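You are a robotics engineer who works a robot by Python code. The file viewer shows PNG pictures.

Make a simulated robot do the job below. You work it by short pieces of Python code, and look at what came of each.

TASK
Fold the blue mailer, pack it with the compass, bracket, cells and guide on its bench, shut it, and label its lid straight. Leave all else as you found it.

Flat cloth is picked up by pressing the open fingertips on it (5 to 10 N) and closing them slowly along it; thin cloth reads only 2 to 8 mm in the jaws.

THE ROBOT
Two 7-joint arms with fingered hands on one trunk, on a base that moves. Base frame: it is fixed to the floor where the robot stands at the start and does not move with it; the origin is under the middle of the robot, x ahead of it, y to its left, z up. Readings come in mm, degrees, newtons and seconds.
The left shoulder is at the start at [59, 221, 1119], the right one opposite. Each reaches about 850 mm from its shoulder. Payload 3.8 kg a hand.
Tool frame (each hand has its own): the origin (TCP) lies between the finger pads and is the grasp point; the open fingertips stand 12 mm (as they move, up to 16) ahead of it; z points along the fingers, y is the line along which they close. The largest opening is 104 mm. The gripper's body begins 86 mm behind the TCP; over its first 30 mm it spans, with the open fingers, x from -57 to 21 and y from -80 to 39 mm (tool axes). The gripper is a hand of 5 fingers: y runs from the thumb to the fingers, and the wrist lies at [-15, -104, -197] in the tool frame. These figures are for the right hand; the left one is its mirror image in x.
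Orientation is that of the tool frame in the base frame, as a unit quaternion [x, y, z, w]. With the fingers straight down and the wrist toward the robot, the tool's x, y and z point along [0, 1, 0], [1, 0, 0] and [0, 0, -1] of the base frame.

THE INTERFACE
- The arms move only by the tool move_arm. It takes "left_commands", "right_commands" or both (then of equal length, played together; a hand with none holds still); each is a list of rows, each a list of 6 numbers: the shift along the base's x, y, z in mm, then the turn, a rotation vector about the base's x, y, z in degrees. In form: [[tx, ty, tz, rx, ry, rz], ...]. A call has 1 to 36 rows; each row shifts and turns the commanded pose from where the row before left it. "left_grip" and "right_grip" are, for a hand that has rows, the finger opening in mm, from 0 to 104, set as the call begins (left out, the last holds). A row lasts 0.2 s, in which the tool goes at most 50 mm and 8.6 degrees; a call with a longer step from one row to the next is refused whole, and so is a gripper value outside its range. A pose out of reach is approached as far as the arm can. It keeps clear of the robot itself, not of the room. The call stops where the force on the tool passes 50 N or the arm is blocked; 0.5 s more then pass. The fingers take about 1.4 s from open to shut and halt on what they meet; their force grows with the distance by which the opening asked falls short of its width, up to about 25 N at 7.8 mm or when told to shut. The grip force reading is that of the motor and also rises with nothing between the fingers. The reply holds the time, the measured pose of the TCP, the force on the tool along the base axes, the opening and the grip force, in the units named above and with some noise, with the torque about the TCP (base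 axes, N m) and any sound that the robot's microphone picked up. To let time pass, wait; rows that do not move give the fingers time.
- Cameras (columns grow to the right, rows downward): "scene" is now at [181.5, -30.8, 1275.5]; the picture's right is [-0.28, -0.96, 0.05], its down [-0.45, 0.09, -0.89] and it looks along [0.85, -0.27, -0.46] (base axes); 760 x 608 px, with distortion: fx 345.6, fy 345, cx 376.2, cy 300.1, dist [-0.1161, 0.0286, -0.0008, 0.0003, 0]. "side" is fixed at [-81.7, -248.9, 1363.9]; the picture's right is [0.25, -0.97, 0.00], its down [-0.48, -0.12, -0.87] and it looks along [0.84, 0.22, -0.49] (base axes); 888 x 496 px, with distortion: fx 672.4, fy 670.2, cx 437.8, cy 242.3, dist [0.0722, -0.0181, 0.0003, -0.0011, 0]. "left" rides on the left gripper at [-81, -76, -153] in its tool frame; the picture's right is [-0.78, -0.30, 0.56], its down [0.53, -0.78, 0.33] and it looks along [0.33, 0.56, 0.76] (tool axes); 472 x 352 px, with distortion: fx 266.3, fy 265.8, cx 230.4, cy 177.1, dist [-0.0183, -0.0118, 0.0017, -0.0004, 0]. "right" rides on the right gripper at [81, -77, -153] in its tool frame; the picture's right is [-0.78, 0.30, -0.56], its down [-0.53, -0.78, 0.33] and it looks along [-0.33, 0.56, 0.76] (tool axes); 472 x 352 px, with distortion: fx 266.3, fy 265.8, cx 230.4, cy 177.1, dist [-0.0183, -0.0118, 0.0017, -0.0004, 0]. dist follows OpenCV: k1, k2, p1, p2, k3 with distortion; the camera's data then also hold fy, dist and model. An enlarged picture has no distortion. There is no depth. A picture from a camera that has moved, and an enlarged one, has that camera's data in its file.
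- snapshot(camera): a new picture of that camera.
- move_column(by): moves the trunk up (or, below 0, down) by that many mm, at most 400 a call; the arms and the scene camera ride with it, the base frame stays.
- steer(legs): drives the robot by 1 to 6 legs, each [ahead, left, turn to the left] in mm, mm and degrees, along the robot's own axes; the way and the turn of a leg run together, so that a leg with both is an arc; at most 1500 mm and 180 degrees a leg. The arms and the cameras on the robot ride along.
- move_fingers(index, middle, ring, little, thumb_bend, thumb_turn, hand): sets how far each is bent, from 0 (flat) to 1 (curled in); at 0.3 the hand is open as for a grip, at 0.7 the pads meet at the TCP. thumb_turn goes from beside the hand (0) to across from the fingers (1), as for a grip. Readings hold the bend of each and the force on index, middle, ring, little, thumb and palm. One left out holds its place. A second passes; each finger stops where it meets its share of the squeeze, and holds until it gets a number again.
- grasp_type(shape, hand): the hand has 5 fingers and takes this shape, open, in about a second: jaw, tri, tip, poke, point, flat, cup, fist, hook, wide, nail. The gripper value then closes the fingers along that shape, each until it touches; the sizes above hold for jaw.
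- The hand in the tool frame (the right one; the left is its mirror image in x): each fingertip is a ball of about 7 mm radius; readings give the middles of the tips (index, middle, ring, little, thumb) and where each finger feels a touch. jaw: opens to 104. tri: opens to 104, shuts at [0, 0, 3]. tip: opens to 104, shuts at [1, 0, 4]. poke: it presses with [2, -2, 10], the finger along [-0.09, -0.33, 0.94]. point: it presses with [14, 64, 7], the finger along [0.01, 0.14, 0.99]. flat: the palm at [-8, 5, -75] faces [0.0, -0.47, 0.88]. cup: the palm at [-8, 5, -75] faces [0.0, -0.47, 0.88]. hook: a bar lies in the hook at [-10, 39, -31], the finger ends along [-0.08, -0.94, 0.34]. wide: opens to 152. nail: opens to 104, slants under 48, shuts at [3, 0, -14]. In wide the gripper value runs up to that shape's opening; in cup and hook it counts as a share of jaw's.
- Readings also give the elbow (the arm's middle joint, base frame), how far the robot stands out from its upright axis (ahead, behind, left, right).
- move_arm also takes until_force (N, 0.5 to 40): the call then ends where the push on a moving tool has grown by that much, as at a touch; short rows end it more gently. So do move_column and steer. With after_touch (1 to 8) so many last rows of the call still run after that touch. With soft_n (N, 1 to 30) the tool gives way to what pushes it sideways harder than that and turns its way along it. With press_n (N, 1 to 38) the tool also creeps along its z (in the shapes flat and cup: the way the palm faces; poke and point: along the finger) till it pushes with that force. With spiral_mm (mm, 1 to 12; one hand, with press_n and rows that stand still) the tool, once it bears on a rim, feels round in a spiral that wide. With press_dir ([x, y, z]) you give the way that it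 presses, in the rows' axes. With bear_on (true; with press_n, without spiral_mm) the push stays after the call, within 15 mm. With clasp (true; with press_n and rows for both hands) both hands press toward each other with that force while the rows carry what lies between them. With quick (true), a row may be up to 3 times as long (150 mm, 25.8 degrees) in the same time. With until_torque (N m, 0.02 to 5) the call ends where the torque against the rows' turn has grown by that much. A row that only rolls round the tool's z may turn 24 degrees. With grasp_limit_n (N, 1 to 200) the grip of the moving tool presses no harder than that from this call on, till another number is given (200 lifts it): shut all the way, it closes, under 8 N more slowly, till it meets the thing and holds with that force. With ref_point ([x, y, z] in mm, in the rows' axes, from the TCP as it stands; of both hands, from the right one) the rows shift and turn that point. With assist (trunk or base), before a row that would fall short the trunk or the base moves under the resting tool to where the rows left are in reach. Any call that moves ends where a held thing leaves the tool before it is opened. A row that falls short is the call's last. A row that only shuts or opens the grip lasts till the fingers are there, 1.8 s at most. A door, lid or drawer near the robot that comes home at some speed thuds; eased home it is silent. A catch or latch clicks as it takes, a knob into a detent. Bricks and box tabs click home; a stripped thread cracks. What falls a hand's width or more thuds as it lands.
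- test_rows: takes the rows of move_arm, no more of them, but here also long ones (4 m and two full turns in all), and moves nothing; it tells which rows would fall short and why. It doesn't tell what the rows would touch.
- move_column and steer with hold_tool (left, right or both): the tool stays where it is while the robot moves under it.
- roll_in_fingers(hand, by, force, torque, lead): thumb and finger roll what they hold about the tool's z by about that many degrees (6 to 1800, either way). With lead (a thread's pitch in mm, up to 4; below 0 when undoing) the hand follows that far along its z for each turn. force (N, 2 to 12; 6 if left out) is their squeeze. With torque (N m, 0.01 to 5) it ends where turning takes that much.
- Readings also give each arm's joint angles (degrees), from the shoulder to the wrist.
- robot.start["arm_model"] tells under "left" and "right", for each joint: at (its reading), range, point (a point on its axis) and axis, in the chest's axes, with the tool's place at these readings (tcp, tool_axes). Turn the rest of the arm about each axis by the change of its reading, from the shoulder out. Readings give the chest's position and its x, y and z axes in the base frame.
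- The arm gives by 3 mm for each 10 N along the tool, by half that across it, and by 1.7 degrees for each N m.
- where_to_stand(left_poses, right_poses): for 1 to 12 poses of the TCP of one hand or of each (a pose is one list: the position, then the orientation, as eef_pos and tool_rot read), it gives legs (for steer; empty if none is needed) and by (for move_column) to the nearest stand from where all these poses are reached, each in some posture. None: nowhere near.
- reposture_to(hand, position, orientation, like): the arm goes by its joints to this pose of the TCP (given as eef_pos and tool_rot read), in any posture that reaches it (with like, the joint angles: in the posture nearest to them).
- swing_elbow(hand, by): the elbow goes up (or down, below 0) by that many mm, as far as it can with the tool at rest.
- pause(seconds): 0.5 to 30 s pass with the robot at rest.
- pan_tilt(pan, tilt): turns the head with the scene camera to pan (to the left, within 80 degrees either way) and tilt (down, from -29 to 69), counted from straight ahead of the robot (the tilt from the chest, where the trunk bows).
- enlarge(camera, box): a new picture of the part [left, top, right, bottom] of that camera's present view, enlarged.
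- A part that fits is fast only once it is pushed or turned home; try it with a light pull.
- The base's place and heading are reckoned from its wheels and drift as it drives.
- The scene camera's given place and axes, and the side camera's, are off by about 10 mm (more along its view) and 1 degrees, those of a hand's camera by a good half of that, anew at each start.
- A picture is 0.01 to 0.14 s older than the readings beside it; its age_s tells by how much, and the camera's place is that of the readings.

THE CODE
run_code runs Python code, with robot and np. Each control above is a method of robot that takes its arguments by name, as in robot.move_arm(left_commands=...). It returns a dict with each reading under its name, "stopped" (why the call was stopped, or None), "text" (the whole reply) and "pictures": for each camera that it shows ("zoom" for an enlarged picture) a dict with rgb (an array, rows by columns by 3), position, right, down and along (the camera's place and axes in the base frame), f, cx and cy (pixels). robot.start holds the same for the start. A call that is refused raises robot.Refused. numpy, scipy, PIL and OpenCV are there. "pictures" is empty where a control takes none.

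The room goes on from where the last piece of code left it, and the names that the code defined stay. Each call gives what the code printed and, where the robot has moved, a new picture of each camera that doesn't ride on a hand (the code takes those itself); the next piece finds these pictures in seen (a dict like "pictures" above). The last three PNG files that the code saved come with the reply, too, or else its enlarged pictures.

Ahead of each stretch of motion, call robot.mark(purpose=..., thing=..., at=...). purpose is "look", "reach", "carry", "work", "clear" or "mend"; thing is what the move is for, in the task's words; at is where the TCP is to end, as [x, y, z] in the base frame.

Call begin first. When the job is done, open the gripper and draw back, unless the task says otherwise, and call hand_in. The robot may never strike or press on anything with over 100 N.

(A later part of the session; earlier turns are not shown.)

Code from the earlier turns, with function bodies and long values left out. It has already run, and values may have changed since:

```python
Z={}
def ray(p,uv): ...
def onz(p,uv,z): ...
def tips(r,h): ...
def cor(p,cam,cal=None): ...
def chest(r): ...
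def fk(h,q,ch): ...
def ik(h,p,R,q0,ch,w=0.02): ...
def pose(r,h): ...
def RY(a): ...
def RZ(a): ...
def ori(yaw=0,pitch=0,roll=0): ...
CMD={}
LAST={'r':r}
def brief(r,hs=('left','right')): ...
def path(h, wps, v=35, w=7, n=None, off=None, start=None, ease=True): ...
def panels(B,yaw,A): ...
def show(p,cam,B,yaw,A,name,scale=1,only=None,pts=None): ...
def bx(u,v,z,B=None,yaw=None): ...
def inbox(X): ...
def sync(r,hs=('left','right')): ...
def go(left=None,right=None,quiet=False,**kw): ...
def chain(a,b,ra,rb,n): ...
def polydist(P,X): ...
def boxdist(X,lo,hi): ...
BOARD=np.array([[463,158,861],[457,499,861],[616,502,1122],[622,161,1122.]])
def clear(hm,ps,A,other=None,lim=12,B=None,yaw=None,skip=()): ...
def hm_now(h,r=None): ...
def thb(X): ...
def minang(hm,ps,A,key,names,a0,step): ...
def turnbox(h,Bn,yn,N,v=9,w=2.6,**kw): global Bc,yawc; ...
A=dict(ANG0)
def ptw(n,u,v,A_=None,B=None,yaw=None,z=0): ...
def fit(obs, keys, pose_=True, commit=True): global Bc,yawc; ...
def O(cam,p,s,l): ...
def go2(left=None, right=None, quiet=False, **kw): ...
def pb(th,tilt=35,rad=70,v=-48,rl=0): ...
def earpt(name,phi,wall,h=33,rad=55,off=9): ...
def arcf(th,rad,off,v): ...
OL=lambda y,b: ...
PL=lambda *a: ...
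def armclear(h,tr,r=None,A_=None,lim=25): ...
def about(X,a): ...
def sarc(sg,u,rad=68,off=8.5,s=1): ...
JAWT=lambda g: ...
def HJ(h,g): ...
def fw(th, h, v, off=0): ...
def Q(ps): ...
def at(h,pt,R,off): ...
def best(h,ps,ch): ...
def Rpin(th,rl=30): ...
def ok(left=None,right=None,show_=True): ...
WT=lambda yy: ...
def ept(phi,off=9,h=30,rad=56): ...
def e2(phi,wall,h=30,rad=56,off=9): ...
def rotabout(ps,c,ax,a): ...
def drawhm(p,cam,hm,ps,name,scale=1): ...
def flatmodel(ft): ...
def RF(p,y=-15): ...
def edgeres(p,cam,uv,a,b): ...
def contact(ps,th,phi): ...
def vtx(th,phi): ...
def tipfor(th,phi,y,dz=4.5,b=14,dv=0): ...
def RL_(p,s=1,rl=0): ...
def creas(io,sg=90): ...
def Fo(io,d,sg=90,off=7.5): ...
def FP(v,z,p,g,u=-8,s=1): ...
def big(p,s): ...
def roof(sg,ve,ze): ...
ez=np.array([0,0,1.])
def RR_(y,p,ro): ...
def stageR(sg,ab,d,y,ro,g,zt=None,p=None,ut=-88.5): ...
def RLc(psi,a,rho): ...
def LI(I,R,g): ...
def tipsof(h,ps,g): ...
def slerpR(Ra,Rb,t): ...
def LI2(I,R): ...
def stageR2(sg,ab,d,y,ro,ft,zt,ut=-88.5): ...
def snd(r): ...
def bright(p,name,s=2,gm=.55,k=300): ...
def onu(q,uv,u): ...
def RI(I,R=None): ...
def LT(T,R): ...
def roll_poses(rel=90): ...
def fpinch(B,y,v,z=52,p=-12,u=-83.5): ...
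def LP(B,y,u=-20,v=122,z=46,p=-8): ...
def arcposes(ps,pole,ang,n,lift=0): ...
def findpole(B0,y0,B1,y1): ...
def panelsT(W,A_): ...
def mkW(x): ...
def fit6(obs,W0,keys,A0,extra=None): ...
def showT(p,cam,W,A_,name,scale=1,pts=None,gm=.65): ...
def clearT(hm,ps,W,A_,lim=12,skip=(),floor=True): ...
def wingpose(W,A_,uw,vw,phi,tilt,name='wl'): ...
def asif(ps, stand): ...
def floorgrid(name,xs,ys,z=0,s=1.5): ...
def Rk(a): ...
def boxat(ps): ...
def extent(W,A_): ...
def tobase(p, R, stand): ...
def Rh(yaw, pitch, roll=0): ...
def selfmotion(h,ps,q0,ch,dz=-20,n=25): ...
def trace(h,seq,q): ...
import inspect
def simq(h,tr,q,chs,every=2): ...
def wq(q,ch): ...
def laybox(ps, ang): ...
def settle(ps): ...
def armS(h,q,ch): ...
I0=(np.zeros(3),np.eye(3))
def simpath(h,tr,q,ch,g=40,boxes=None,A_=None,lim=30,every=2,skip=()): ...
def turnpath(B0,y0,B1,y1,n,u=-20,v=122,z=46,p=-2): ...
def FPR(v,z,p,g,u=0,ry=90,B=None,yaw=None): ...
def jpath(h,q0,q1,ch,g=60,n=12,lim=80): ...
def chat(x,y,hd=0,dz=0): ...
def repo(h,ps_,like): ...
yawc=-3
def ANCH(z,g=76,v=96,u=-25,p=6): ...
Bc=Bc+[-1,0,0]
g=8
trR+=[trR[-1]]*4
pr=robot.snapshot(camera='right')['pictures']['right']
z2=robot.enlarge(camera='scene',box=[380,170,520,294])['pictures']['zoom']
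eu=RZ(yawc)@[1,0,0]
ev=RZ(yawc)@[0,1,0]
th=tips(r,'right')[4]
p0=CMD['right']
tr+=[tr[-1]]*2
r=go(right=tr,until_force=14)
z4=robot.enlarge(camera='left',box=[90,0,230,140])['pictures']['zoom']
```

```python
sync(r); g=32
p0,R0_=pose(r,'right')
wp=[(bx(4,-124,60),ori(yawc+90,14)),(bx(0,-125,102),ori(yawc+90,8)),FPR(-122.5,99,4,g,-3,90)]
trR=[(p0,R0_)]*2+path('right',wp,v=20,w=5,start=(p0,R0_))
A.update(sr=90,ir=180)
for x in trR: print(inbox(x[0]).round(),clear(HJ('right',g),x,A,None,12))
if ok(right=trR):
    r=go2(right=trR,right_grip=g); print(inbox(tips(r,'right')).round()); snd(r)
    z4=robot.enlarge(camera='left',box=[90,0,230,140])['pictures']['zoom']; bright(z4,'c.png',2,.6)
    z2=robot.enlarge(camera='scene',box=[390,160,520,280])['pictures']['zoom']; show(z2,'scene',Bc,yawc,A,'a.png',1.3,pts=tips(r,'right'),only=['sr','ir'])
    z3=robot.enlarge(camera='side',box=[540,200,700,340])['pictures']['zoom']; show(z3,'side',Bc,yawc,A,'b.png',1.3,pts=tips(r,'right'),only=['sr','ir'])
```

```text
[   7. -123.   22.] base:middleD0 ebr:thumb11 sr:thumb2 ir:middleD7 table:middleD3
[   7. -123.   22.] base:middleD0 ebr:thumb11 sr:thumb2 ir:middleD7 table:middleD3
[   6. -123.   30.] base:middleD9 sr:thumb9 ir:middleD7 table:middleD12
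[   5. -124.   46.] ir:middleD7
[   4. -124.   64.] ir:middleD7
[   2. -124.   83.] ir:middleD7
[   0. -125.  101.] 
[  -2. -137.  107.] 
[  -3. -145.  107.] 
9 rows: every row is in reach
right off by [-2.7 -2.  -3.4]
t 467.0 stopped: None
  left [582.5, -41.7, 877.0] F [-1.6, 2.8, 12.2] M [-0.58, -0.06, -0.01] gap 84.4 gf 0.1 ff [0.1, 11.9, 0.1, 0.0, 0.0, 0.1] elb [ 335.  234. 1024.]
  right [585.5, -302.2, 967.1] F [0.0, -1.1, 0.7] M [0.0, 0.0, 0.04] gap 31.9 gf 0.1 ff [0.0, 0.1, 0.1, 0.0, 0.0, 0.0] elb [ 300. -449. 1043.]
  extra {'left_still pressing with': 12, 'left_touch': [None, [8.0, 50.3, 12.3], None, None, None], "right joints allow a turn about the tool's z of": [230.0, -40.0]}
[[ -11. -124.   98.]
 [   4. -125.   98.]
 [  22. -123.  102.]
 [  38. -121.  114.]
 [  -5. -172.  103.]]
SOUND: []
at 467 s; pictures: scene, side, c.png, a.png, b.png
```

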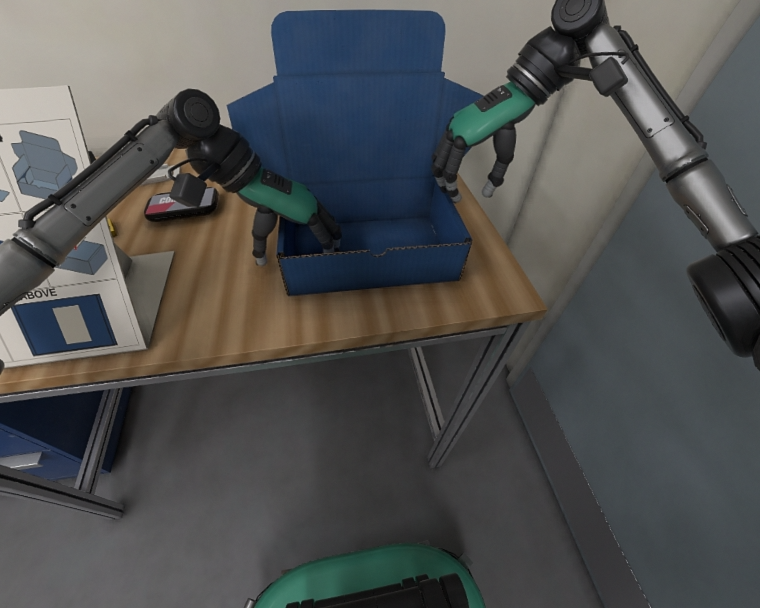

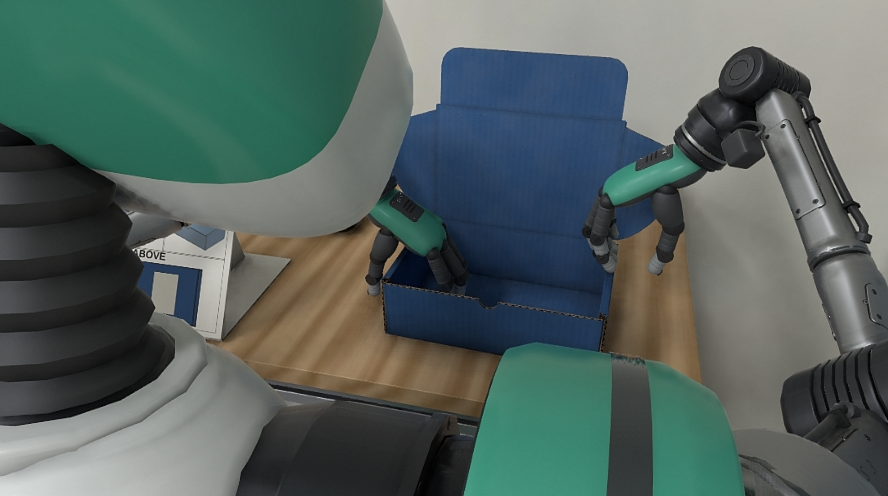

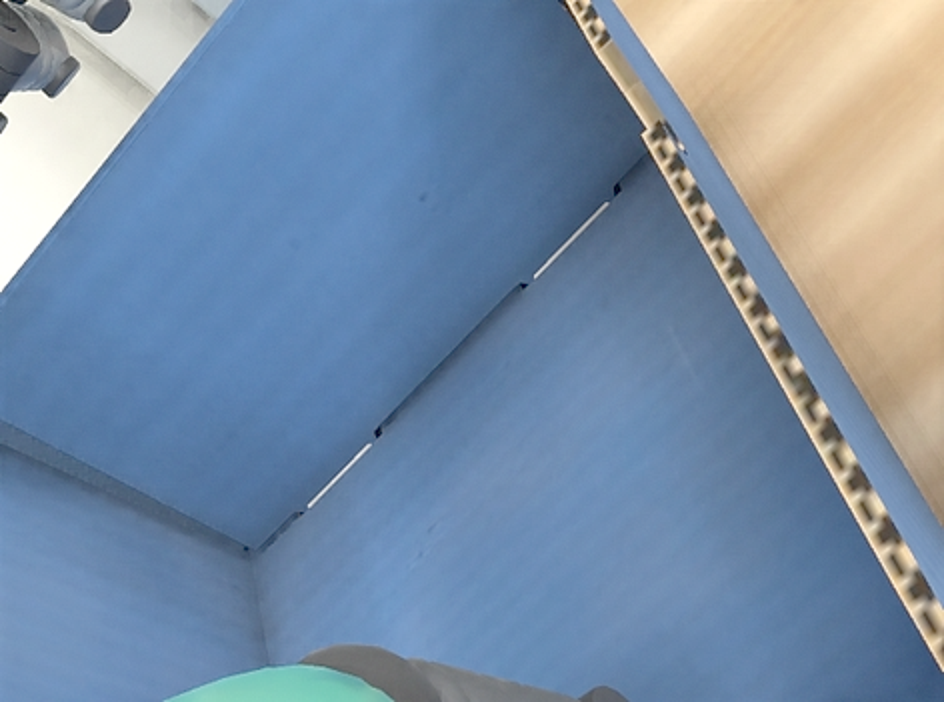

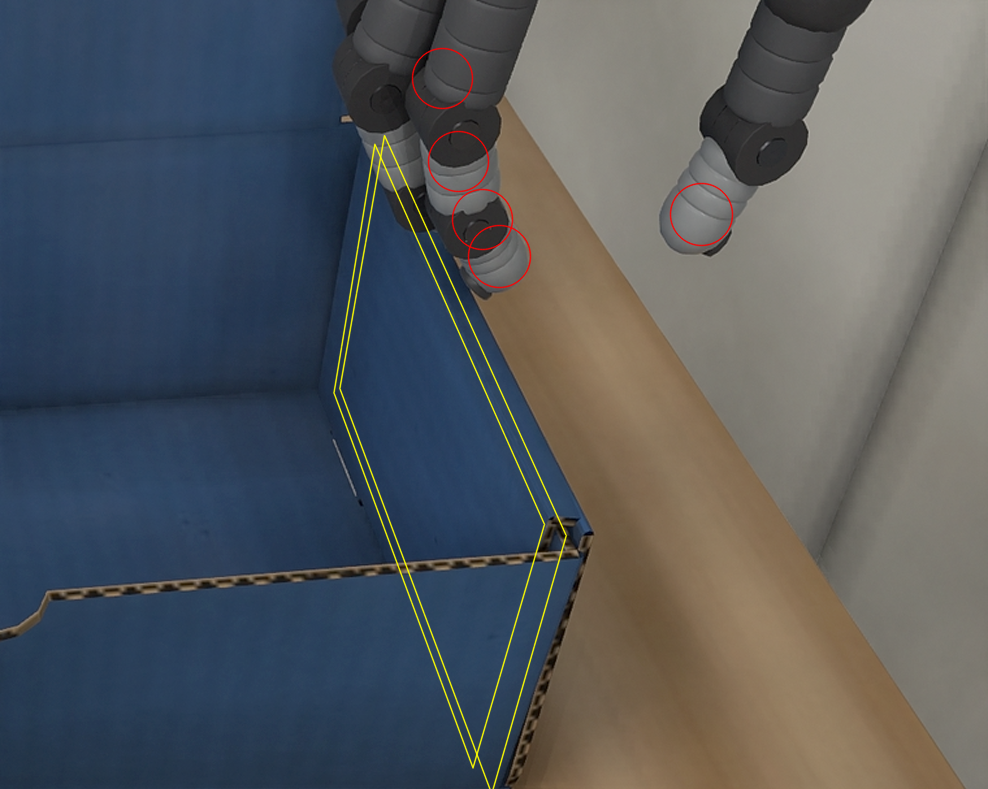

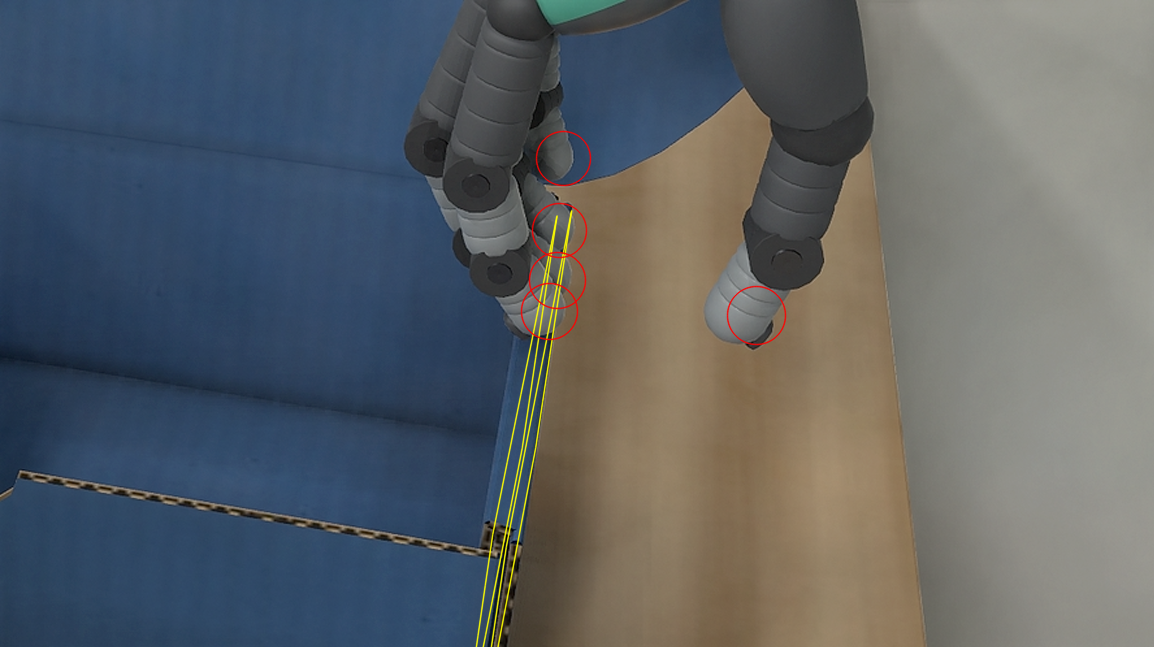

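```python
d=ev*1.5
r=robot.move_arm(right_commands=[[d[0],d[1],-5,0,0,0],[0,0,-2,0,0,0]]+[[0]*6]*5,press_n=14,press_dir=[0,0,-1]); sync(r); brief(r); print(inbox(tips(r,'right')).round(1)); snd(r)
z4=robot.enlarge(camera='left',box=[90,0,230,140])['pictures']['zoom']; bright(z4,'c.png',2,.6)
z2=robot.enlarge(camera='scene',box=[390,160,520,280])['pictures']['zoom']; bright(z2,'a.png',1.3,.6)
```

```text
t 469.0 stopped: None
  left [582.2, -41.5, 877.0] F [-0.3, 2.2, 11.6] M [-0.57, -0.05, -0.01] gap 84.5 gf 0.1 ff [0.0, 12.7, 0.1, 0.0, 0.0, 0.0] elb [ 335.  234. 1024.]
  right [586.5, -296.8, 953.2] F [0.4, -0.5, 12.8] M [0.28, 0.01, -0.01] gap 32.0 gf 0.1 ff [8.7, 4.4, 0.1, 0.0, 0.0, 0.0] elb [ 297. -453. 1030.]
  extra {'left_mean force': [-0.15, 2.46, 12.23], 'left_still pressing with': 12, 'left_touch': [None, [7.2, 50.2, 11.9], None, None, None], 'right_mean force': [0.56, 0.51, 14.34], 'right_touch': [[10.1, 22.2, 12.2], [-6.8, 21.8, 11.9], None, None, None], "right joints allow a turn about the tool's z of": [240.0, -50.0], 'heard': 'click, click'}
[[ -10.9 -118.9   85.1]
 [   5.6 -118.6   83.9]
 [  22.4 -117.7   88.9]
 [  38.8 -116.   100.6]
 [  -4.7 -166.2   88.3]]
SOUND: ['heard: click, click']
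at 469 s; pictures: scene, side, c.png, a.png
```

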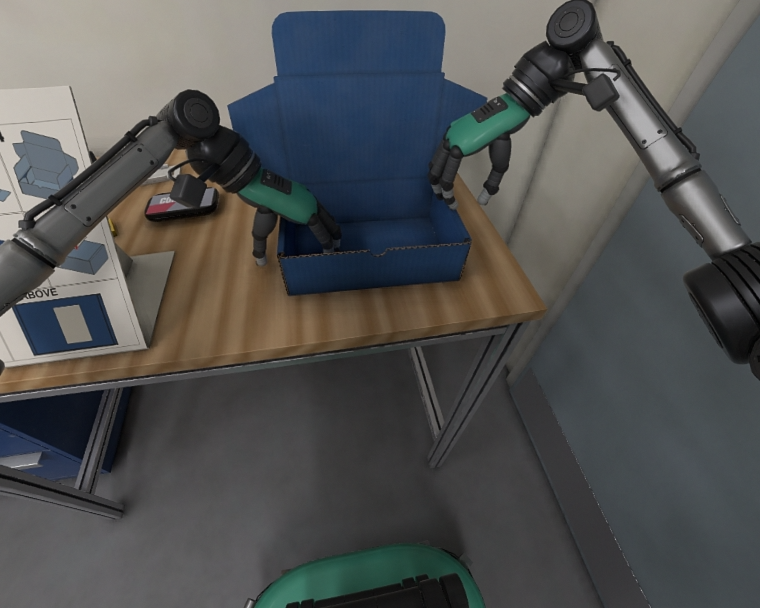

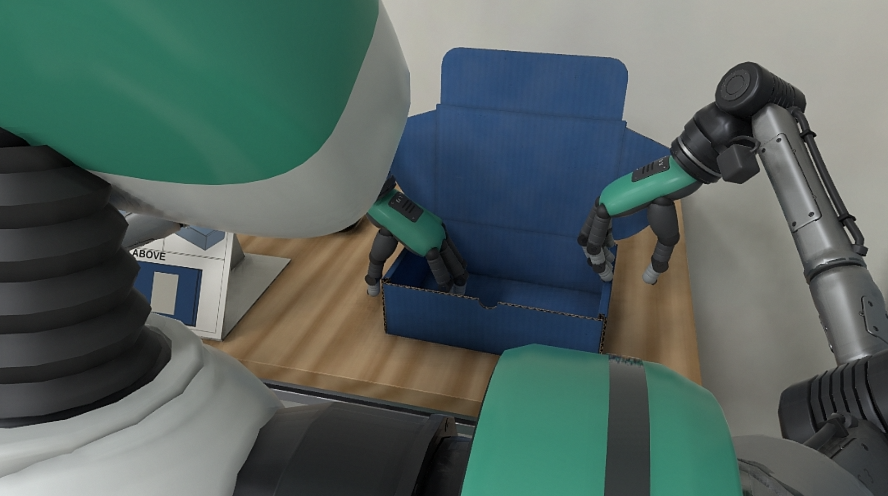

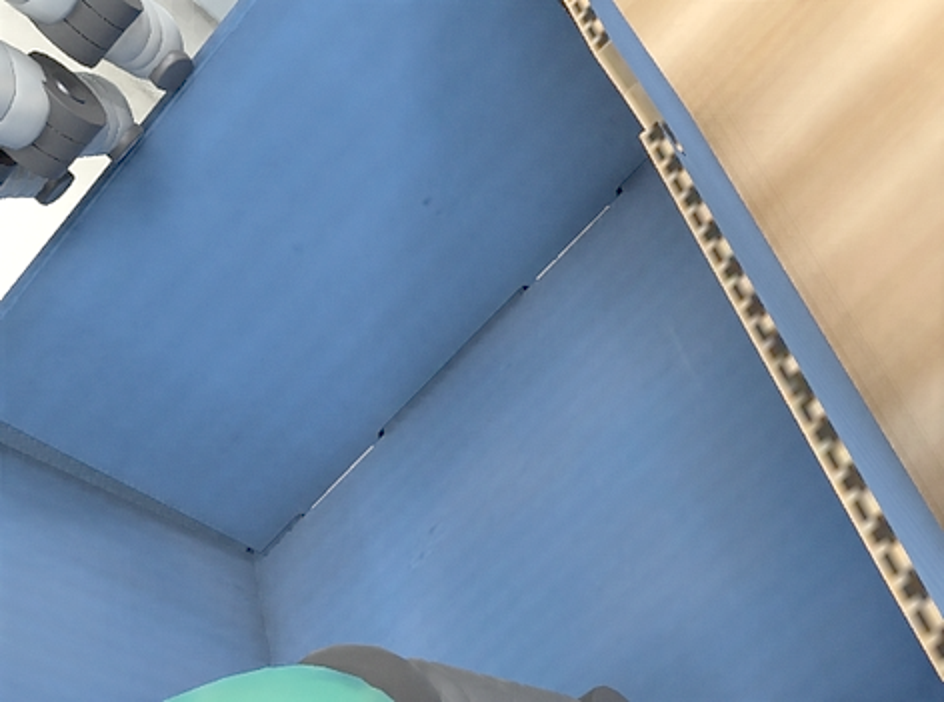

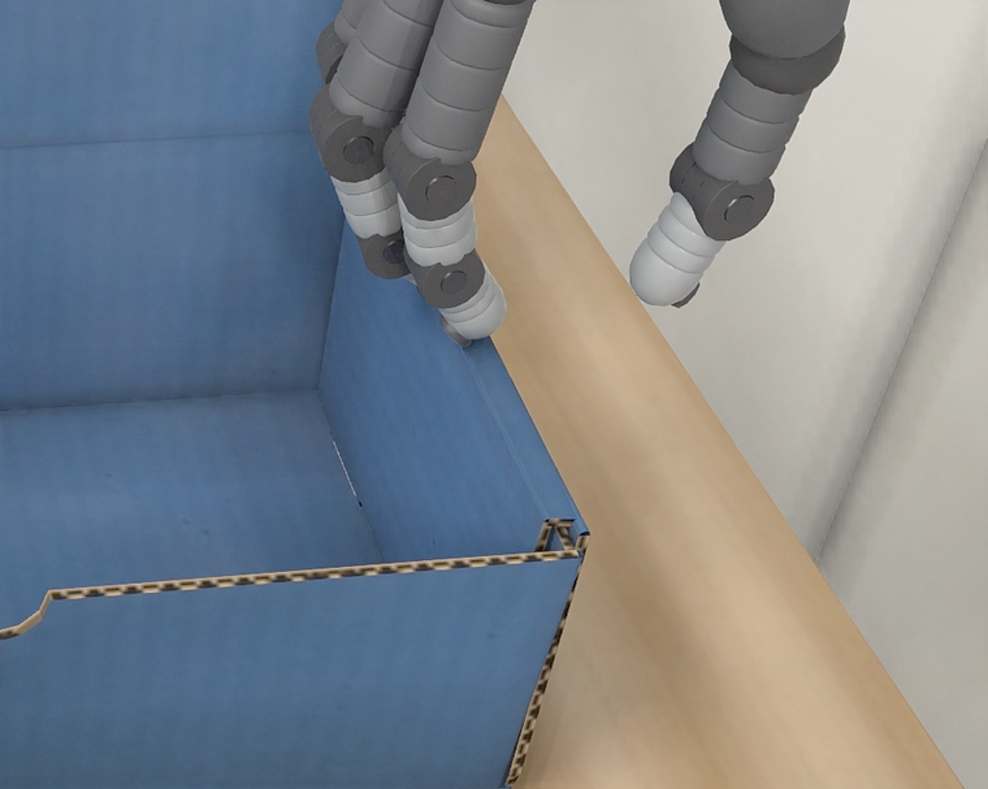

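```python
print({k:(v['rgb'].shape,np.round(v['position'])) for k,v in Z.items() if isinstance(v,dict) and 'rgb' in v})
bright(Z['sheet_all'],'a.png',1.5,.8); bright(Z['hi_items'],'b.png',1.4,.7); bright(Z['items3'],'c.png',1.4,.7)
```

```text
{'scene0_box': ((607, 760, 3), array([ 182.,  -31., 1276.])), 'side_box': ((498, 888, 3), array([ -82., -249., 1364.])), 'left0': ((351, 472, 3), array([ 539.,  -32., 1154.])), 'right0': ((351, 472, 3), array([ 319., -243., 1175.])), 'sideL': ((498, 888, 3), array([ -82., -249., 1364.])), 'sideR': ((498, 888, 3), array([ -82., -249., 1364.])), 'sc1_hand': ((607, 760, 3), array([ 172.,   44., 1263.])), 'sc1_box': ((607, 760, 3), array([ 172.,   44., 1263.])), 'leftF': ((351, 472, 3), array([ 539.,  -32., 1154.])), 'sc2_hand': ((607, 760, 3), array([ 146.,  -73., 1255.])), 'sc2_th': ((607, 760, 3), array([ 146.,  -73., 1255.])), 'r_th': ((351, 472, 3), array([ 319., -243., 1175.])), 'items3': ((607, 760, 3), array([ 171., -103., 1249.])), 'items_r': ((351, 472, 3), array([ 598., -499., 1105.])), 'sheet_above': ((498, 888, 3), array([ -82., -249., 1364.])), 'sheet_all': ((498, 888, 3), array([ -82., -249., 1364.])), 'side_items': ((498, 888, 3), array([ -82., -249., 1364.])), 'side_free': ((496, 888, 3), array([ -82., -249., 1364.])), 'hi_items': ((607, 760, 3), array([ 115.,  -83., 1463.])), 'close_scene': ((608, 760, 3), array([ 314.,  -82., 1236.])), 'close_items': ((607, 760, 3), array([ 314.,  -82., 1236.]))}
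at 469 s; pictures: a.png, b.png, c.png
```

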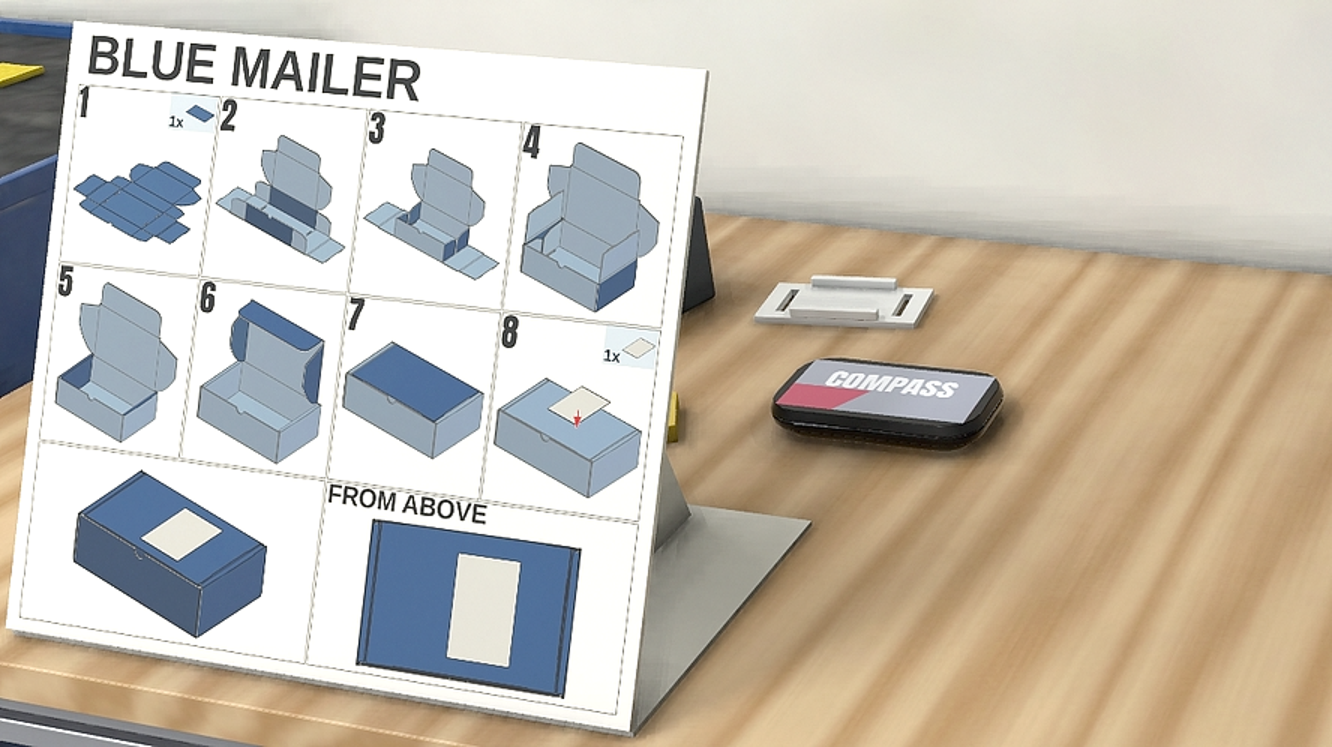

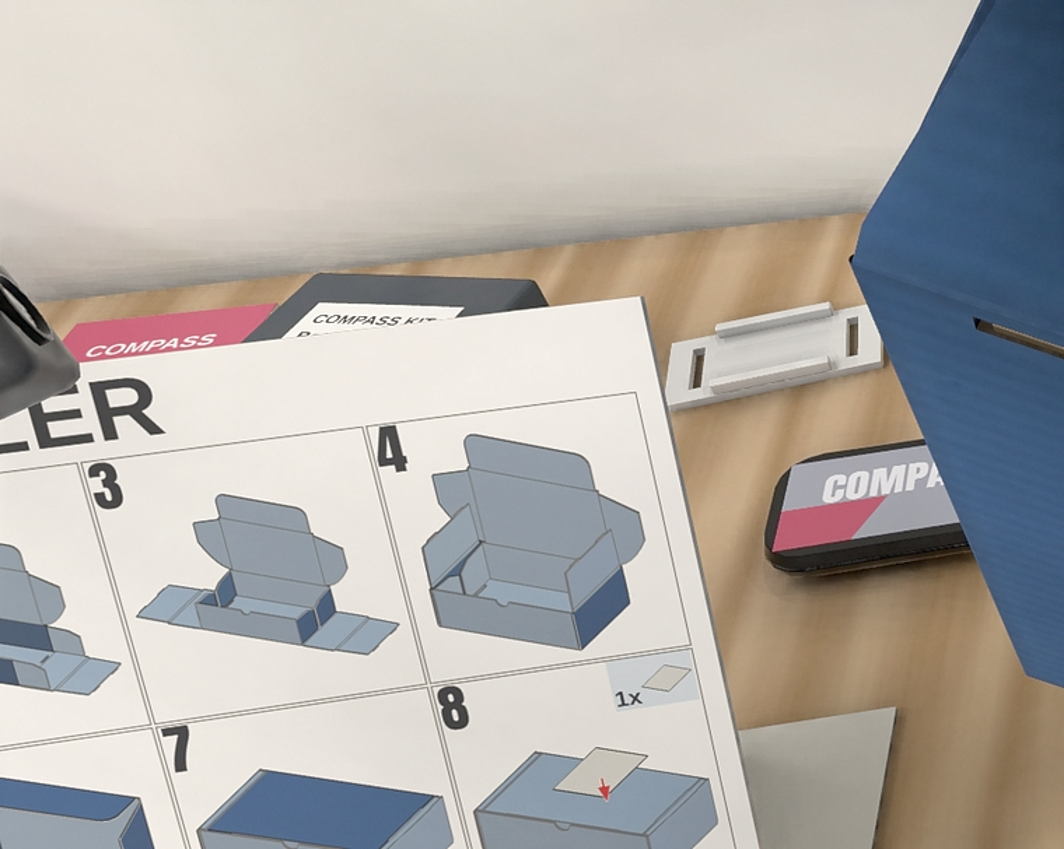

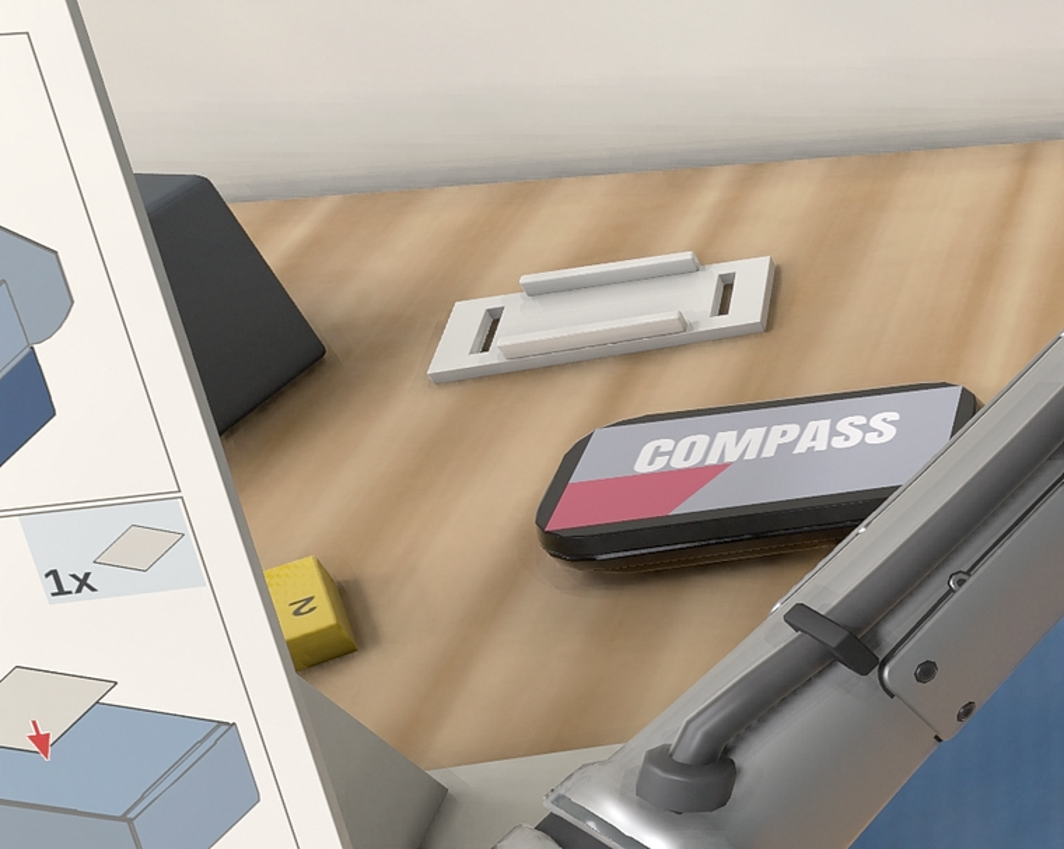

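```python
cA=cor(Z['close_items'],'scene'); cB=cor(Z['items3'],'scene'); cH=cor(Z['hi_items'],'scene'); cS=cor(Z['sheet_all'],'side')
def T3(l):
    M=np.zeros((3,3)); b=np.zeros(3); rs=[]
    for q,uv,s in l:
        d=ray(q,np.array(uv)/s)[0]; d=d/np.linalg.norm(d); P=np.eye(3)-np.outer(d,d); M+=P; b+=P@q['position']; rs.append((P,q['position']))
    X=np.linalg.solve(M,b); return X.round(1),[round(float(np.linalg.norm(P@(X-c))),1) for P,c in rs]
print('compass print corners')
for a,b,h,s in [((440,294),(597,430),(795,464),(822,360)),((654,270),(962,386),None,(995,378)),((411,365),(545,530),(772,550),(777,404)),((642,336),None,None,(967,425))]:
    print(T3([x for x in [(cA,a,1),(cB,b,1.4),(cH,h,1.4),(cS,s,1.5)] if x[1]]))
print('bracket top corners')
for a,b,h,s in [((359,197),(457,302),(672,342),(779,283)),((541,171),(772,257),None,(936,289)),((344,246),(428,374),(668,406),(754,318)),((535,218),(762,321),(882,362),(915,322))]:
    print(T3([x for x in [(cA,a,1),(cB,b,1.4),(cH,h,1.4),(cS,s,1.5)] if x[1]]))
print('rails')
for a,b,h,s in [((396,182),(521,277),(717,323),(812,276)),((493,169),(692,253),(829,302),(896,279)),((384,226),(499,342),(711,377),(791,308)),((488,213),(682,317),(829,361),(878,311))]:
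    print(T3([x for x in [(cA,a,1),(cB,b,1.4),(cH,h,1.4),(cS,s,1.5)] if x[1]]))
print('cells',T3([(cA,(279,376),1),(cB,(314,556),1.4),(cS,(672,392),1.5)]),T3([(cA,(292,423),1),(cB,(340,625),1.4)]),onz(cA,(305,437),860.5),onz(cB,np.array((358,649))/1.4,860.5),onz(cA,(222,470),860.5),onz(cA,(293,392),860.5))
print('disp',T3([(cA,(205,127),1),(cB,(206,177),1.4),(cH,(532,280),1.4),(cS,(700,199),1.5)]),onz(cA,(287,232),860.5),onz(cA,(163,341),860.5),T3([(cA,(133,146),1),(cH,(464,308),1.4)]))
print('guide',[onz(cH,np.array(uv)/1.4,865).round() for uv in [(76,323),(278,304),(62,340),(240,343)]])
bright(Z['items_r'],'a.png',2.2,.7); bright(Z['side_items'],'b.png',1.2,.7)
```

```text
compass print corners
(array([795.4, 217. , 886.4]), [1.1, 3.7, 1.9, 2.2])
(array([798.4, 104.2, 886.5]), [2.2, 2.4, 0.3])
(array([737.4, 216.6, 885.7]), [1.6, 2.7, 1.6, 0.5])
(array([740.9, 100.1, 885.3]), [0.3, 0.3])
bracket top corners
(array([932.2, 312.7, 868.9]), [0.7, 2.4, 2.2, 0.5])
(array([951.3, 206.1, 866.7]), [1.4, 2.8, 1.9])
(array([872.4, 300.6, 871.4]), [0.5, 3.0, 2.9, 1.0])
(array([886.6, 193.3, 872.7]), [2.0, 2.6, 1.8, 0.8])
rails
(array([936.3, 288.5, 875.1]), [0.8, 2.9, 2.7, 0.4])
(array([943.2, 230. , 875.8]), [1.1, 2.8, 2.4, 0.5])
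(array([891.4, 283.4, 871.7]), [0.9, 3.2, 3.4, 0.7])
(array([888.3, 219.6, 876.9]), [1.2, 2.6, 1.5, 0.8])
cells (array([750.9, 291.5, 876.2]), [2.5, 1.1, 1.4]) (array([716.1, 273.3, 872.7]), [1.3, 1.3]) [716.7 273.2 860.5] [720.7 277.8 860.5] [699.3 305.1 860.5] [753.3 292.1 860.5]
disp (array([909.5, 350.9, 935.2]), [0.9, 2.4, 1.3, 1.0]) [909.8 352.2 860.5] [808.9 379.5 860.5] (array([885.7, 373.6, 939. ]), [1.0, 1.0])
guide [array([1024.,  652.,  865.]), array([1021.,  546.,  865.]), array([1008.,  652.,  865.]), array([986., 552., 865.])]
at 469 s; pictures: a.png, b.png
```

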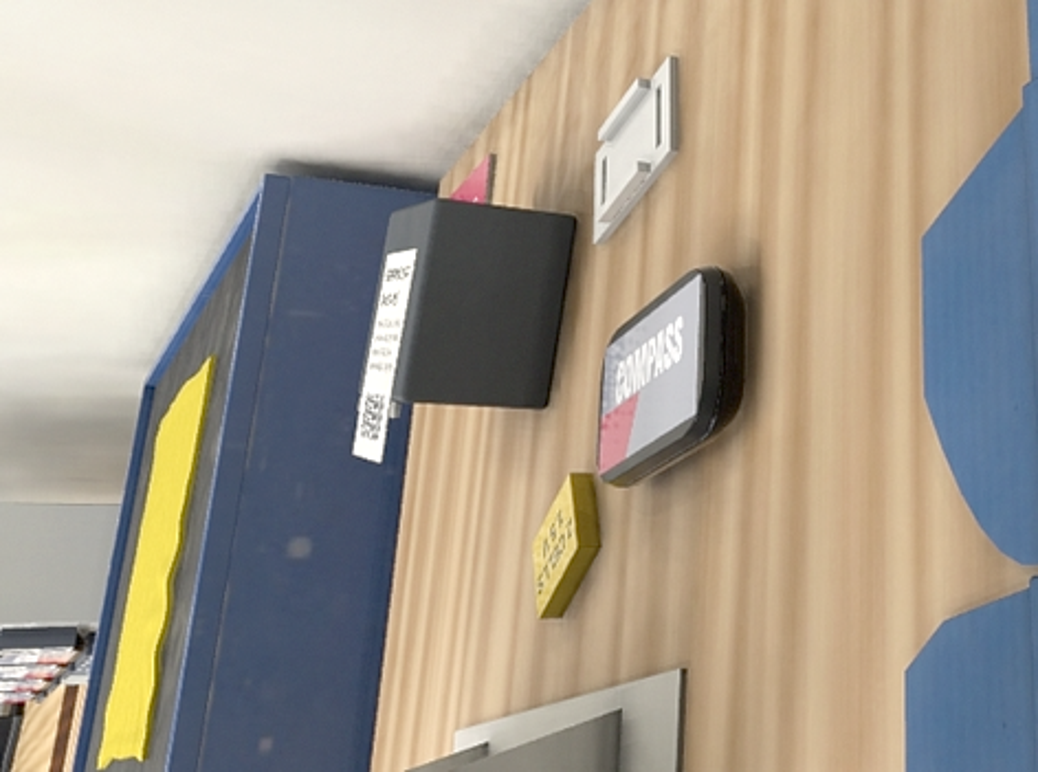

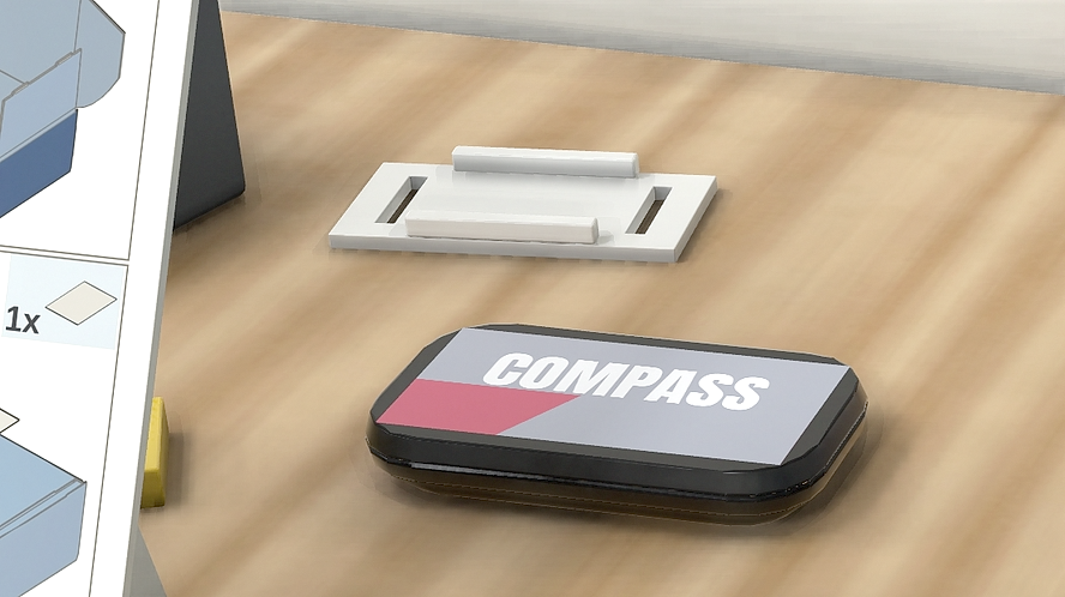

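```python
cR=cor(Z['items_r'],'right'); cC=cor(Z['close_scene'],'scene')
print('R pos',cR['position'])
s=2.2
print('disp bottom',onz(cR,np.array((578,217))/s,860.5).round(),onz(cR,np.array((547,407))/s,860.5).round())
print('disp top back-right',T3([(cA,(205,127),1),(cR,(437,200),s),(cB,(206,177),1.4)]),'back-left',T3([(cH,(317,273),1.4),(cR,(388,213),s)]))
print('label back-right',T3([(cA,(133,146),1),(cH,(464,308),1.4),(cR,(417,249),s)]),'back-left',T3([(cH,(320,304),1.4),(cR,(386,252),s)]))
for z in (936,938): print('label front',onz(cR,np.array((382,462))/s,z).round(),onz(cR,np.array((352,455))/s,z).round())
print('cells',T3([(cA,(279,376),1),(cB,(314,556),1.4),(cR,(571,474),s)]),T3([(cA,(292,423),1),(cB,(340,625),1.4),(cR,(582,540),s)]),[onz(cR,np.array(uv)/s,875).round() for uv in [(571,474),(582,540),(540,616),(533,552)]],[onz(cR,np.array(uv)/s,860.5).round() for uv in [(592,474),(600,543),(558,617)]])
print('bracket',[onz(cR,np.array(uv)/s,867).round() for uv in [(671,57),(671,150),(594,242),(596,148)]],[onz(cR,np.array(uv)/s,860.5).round() for uv in [(678,57),(678,150),(597,244)]])
print('bracket top via 3',T3([(cA,(535,218),1),(cS,(915,322),1.5),(cR,(671,150),s)]),T3([(cA,(541,171),1),(cS,(936,289),1.5),(cR,(671,57),s)]),T3([(cA,(344,246),1),(cS,(754,318),1.5),(cR,(594,242),s)]))
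print('compass',T3([(cA,(654,270),1),(cS,(995,378),1.5),(cR,(701,272),s)]),T3([(cA,(642,336),1),(cS,(967,425),1.5),(cR,(695,417),s)]),T3([(cA,(411,365),1),(cS,(777,404),1.5),(cR,(599,473),s)]))
print('foot',onz(cR,np.array((684,669))/s,863).round(),onz(cR,np.array((455,732))/s,863).round(),'wedge',onz(cR,np.array((622,710))/s,863).round(),onz(cC,np.array((160,497))/1.5,863).round(),onz(cB,np.array((447,791))/1.4,863).round())
print('guide',T3([(cH,(278,304),1.4),(cR,(492,154),s)]),onz(cR,np.array((496,154))/s,860.5).round())
print('bin',onz(cR,np.array((440,190))/s,860.5).round())
print(BOARD, robot.start['chest position'],robot.start['chest axes'])
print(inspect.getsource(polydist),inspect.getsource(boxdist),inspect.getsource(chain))
```

```text
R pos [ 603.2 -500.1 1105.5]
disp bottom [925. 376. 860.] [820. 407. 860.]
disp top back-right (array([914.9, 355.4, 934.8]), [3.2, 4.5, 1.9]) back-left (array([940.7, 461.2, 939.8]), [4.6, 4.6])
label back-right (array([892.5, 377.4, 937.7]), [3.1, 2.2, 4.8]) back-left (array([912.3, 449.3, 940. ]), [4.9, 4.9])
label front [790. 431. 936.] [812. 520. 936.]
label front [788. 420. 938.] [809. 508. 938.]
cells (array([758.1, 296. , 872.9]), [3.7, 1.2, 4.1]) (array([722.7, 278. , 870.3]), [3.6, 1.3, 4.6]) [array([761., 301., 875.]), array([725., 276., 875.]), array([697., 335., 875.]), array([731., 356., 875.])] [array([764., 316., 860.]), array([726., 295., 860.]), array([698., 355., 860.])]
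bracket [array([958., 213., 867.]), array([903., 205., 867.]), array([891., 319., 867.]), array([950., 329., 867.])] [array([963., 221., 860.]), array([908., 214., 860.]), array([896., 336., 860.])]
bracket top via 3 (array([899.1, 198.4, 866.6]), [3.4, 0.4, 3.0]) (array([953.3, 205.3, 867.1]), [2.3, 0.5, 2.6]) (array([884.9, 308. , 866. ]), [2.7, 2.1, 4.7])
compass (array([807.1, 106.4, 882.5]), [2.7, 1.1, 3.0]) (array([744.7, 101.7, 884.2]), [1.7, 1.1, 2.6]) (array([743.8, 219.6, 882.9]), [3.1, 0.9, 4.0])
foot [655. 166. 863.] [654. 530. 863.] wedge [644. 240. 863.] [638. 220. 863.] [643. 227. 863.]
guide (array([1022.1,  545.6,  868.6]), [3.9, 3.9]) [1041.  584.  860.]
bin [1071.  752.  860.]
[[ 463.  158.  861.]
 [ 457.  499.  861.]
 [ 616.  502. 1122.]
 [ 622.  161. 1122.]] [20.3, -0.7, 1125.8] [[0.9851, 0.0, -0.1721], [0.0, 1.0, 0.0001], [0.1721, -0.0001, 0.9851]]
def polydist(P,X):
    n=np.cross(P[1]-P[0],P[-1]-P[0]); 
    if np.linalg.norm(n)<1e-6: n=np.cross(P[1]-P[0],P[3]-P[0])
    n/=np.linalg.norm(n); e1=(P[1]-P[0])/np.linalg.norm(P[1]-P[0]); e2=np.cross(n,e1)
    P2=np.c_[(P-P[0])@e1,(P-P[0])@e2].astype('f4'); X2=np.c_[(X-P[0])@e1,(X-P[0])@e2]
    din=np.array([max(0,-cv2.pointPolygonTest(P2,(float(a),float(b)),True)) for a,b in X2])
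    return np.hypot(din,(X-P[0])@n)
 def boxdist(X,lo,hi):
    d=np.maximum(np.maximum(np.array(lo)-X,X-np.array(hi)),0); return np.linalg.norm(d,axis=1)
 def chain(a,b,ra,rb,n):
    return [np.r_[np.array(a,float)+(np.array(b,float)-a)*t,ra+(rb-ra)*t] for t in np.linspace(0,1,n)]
at 469 s; pictures: none, as the robot has not moved
```

```python
def obox(X,c,yaw,half):
    L=(X-np.array(c))@RZ(yaw); return np.linalg.norm(np.maximum(np.abs(L)-np.array(half),0),axis=1)
WEDGE=[np.array([[643,225,863],[643,440,863],[575,440,1040],[575,225,1040.]]),np.array([[643,225,863],[575,225,1040],[470,225,863.],[550,225,863]])]
ITEMS={'compass':((771,160,873),1,(37,66,13)),'bracket':((918,256,867),8,(30,55,7)),'cells':((720,310,867),29,(20,31,7))}
def envd(X,items=True):
    o=[('board',polydist(BOARD,X)-8),('wedge',np.minimum(polydist(WEDGE[0],X),polydist(WEDGE[1],X))),('table',boxdist(X,[440,-384,780],[1060,702,860.5])),('wallR',X[:,1]+740),('wallB',1065-X[:,0]),
       ('disp',obox(X,(878,421,898),-15,(53,56,39))),('label',obox(X,(850,438,938),-15,(56,38,2))),('bin',boxdist(X,[440,712,700],[1060,1200,1010])),('cab',boxdist(X,[455,450,0],[1050,700,830]))]
    if items: o+=[(k,obox(X,*v)) for k,v in ITEMS.items()]
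    return o
def cl(hm,ps,B=None,yaw=None,A_=None,lim=25,skip=(),ret=False,box=True):
    S,N=hm; X=ps[0]+S[:,:3]@ps[1].T; out=[(n,d-S[:,3]) for n,d in envd(X) if n not in skip]
    if box:
        for n,(P,T) in panels(Bc if B is None else B,yawc if yaw is None else yaw,A if A_ is None else A_).items():
            if n.startswith('slot') or n[0]=='e' or n in skip: continue
            out.append((n,polydist(P-1.5*T[:3,2],X)-S[:,3]-1.5))
    if ret: return min(d.min() for n,d in out)
    return ' '.join(f'{n}:{N[d.argmin()]}{d.min():.0f}' for n,d in out if d.min()<lim)
def armS(h,q,ch):
    J=fk(h,q,ch)[2]
    return np.array(chain(J[3],J[5],44,30,12)+chain(J[1],J[3],55,52,6)+[np.r_[J[3],65],np.r_[J[5],50]]),np.array(['fore']*12+['upper']*6+['elbow','wrist'])
def chat(x,y,hd=0,dz=0):
    t=np.clip(dz/205,-2,1); bow=9.9*(1-t)-0.6*t
    return (np.array([x,y,1125+dz])+RZ(hd)@np.array([19*(1-t)-25*t,0,0]),RZ(hd)@RY(bow))
r=LAST['r']; print(np.round(chest(r)[0]),np.round(chest(r)[1],3),r['robot x, y, heading'],r['right_joint angles'])
A.update(sr=90,ir=180,wl=2,wr=7)
B2=np.array([755,-160,863.3])
PK={'compass':(np.array([771,160,877.]),ori(1,0,0)),'bracket':(np.array([918,256,875.]),ori(8,0,0)),'cells':(np.array([720,310,875.]),ori(119,0,0)),'put0':(np.array([755,-130,880.]),ori(-2,0,0)),'put90':(np.array([755,-210,880.]),ori(88,0,0))}
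for k,v in PK.items(): print(k,cl(HJ('right',80),v,B2,-2,lim=50,skip=('table',k,'base')))
qn=np.array([50,30,-35,95,60,-80,0.])
for st in [(170,60,15,0),(170,120,15,0),(190,100,25,0),(190,40,30,0),(200,140,5,0),(190,100,20,80)]:
    ch=chat(*st); print(st)
    for k,v in PK.items():
        q,ep,er=ik('right',*v,qn,ch); print('   ',k,q.round(),round(ep),fk('right',q,ch)[2][3].round(),cl(armS('right',q,ch),I0,B2,-2,lim=70))
```

```text
[  28.  -63. 1123.] [[ 1.  -0.   0.2]
 [ 0.   1.   0. ]
 [-0.2 -0.   1. ]] [9.5, -64.0, 0.5] [74.4, 38.3, -37.1, 71.2, 88.3, -100.4, -60.3]
compass board:wrist15
bracket 
cells wedge:indexD42 compass:thumb28
put0 front:thumb16 back:middleM18 lid:middleP28
put90 back:littleM29 lid:wrist28 tuck:wrist33 wr:wrist11 sr:thumb10 ir:thumb4
(170, 60, 15, 0)
    compass [ 60.  14. -45.  91.  13. -97.  55.] 0 [ 522. -124.  948.] board:wrist8 table:elbow23
    bracket [ 91. -14. -55.  11.  30. -53.  38.] 12 [ 525.   26. 1093.] board:fore22
    cells [ 86. -15. -36.  21.  68. -86. -78.] 0 [ 526.   20. 1073.] board:fore18
    put0 [ 25.  46.  -5. 119.  31. -91.  37.] 0 [ 416. -319.  929.] table:elbow7
    put90 [  40.   54.   -4.   79.   89. -100.  -70.] 0 [ 452. -337.  983.] table:elbow57 lid:wrist40 tuck:wrist44 wr:wrist25
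(170, 120, 15, 0)
    compass [ 54.  22. -40. 100.  16. -97.  52.] 0 [ 511. -112.  936.] board:wrist8 table:elbow11
    bracket [ 86.  -3. -52.  28.  28. -63.  36.] 0 [ 550.   34. 1067.] board:fore28
    cells [ 74.   0. -40.  50.  72. -92. -69.] 0 [ 543.    9. 1013.] board:fore41
    put0 [ 17.  42.  10. 117.  32. -91.  25.] 0 [ 390. -258.  912.] table:elbow7
    put90 [  40.   57.   -2.   71.   89. -103.  -78.] 0 [ 448. -288.  996.] lid:wrist40 tuck:wrist44 wr:wrist25
(190, 100, 25, 0)
    compass [  46.   31.  -33.  111.   15. -103.   56.] 0 [ 550. -126.  924.] board:wrist8 table:elbow-1 front:fore50 sl:fore55 il:fore59
    bracket [ 73.  15. -44.  59.  21. -78.  43.] 0 [ 601.  -14. 1008.] front:elbow36 sl:elbow39 il:elbow43
    cells [ 66.  15. -38.  70.  75. -92. -57.] 0 [588. -22. 978.] table:elbow53 front:elbow28 sl:elbow33 il:elbow37
    put0 [  6.  28.  32. 129.  24. -99.  15.] 0 [ 406. -208.  866.] table:elbow-31
    put90 [  13.   51.   36.   86.   82. -112.  -74.] 0 [ 466. -277.  949.] table:elbow23 front:fore52 lid:wrist40 tuck:wrist44 wr:wrist25 sr:fore53 ir:fore56
(190, 40, 30, 0)
    compass [  49.   28.  -35.  108.   13. -105.   60.] 0 [ 573. -136.  927.] board:wrist8 table:elbow2 base:elbow56 front:elbow31 sl:fore43 il:fore46
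    bracket [ 76.  13. -45.  52.  20. -76.  47.] 0 [ 610.  -25. 1022.] front:elbow38 sl:elbow41 il:elbow44
    cells [ 69.  13. -38.  64.  73. -89. -56.] 0 [599. -33. 989.] table:elbow63 front:elbow23 sl:elbow28 il:elbow32
    put0 [   5.   26.   29.  133.   19. -102.   21.] 0 [ 424. -243.  861.] table:elbow-49
    put90 [   7.   45.   42.   96.   81. -112.  -67.] 0 [ 474. -308.  927.] table:elbow1 front:fore46 lid:wrist40 tuck:wrist44 wr:wrist25 sr:fore46 ir:fore50
(200, 140, 5, 0)
    compass [ 56.  14. -46.  99.  15. -97.  50.] 0 [ 504. -107.  934.] board:wrist8 table:elbow9
    bracket [ 88. -15. -54.  22.  30. -61.  34.] 0 [ 542.   45. 1076.] board:fore17
    cells [ 75.  -9. -43.  48.  72. -92. -70.] 0 [ 538.   14. 1017.] board:fore36
    put0 [ 28.  49.  -9. 116.  37. -86.  31.] 0 [ 386. -282.  941.] table:elbow32
    put90 [  53.   50.  -15.   68.   87. -104.  -79.] 0 [ 449. -279.  996.] lid:wrist40 tuck:wrist44 wr:wrist25
(190, 100, 20, 80)
    compass [ 41.  24. -40.  98.  10. -89.  57.] 0 [ 504. -131.  990.] board:wrist8 table:elbow64
    bracket [ 75.  -1. -53.  26.  25. -56.  41.] 0 [ 557.   28. 1115.] board:fore24
    cells [ 63.   3. -41.  48.  71. -84. -72.] 0 [ 547.   -3. 1063.] board:fore36
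    put0 [ -0.  32.  16. 118.  22. -82.  23.] 0 [ 362. -244.  956.] table:elbow58
    put90 [ 16.  52.  13.  75.  84. -97. -82.] 0 [ 440. -295. 1036.] lid:wrist40 tuck:wrist44 wr:wrist25
at 469 s; pictures: none, as the robot has not moved
```

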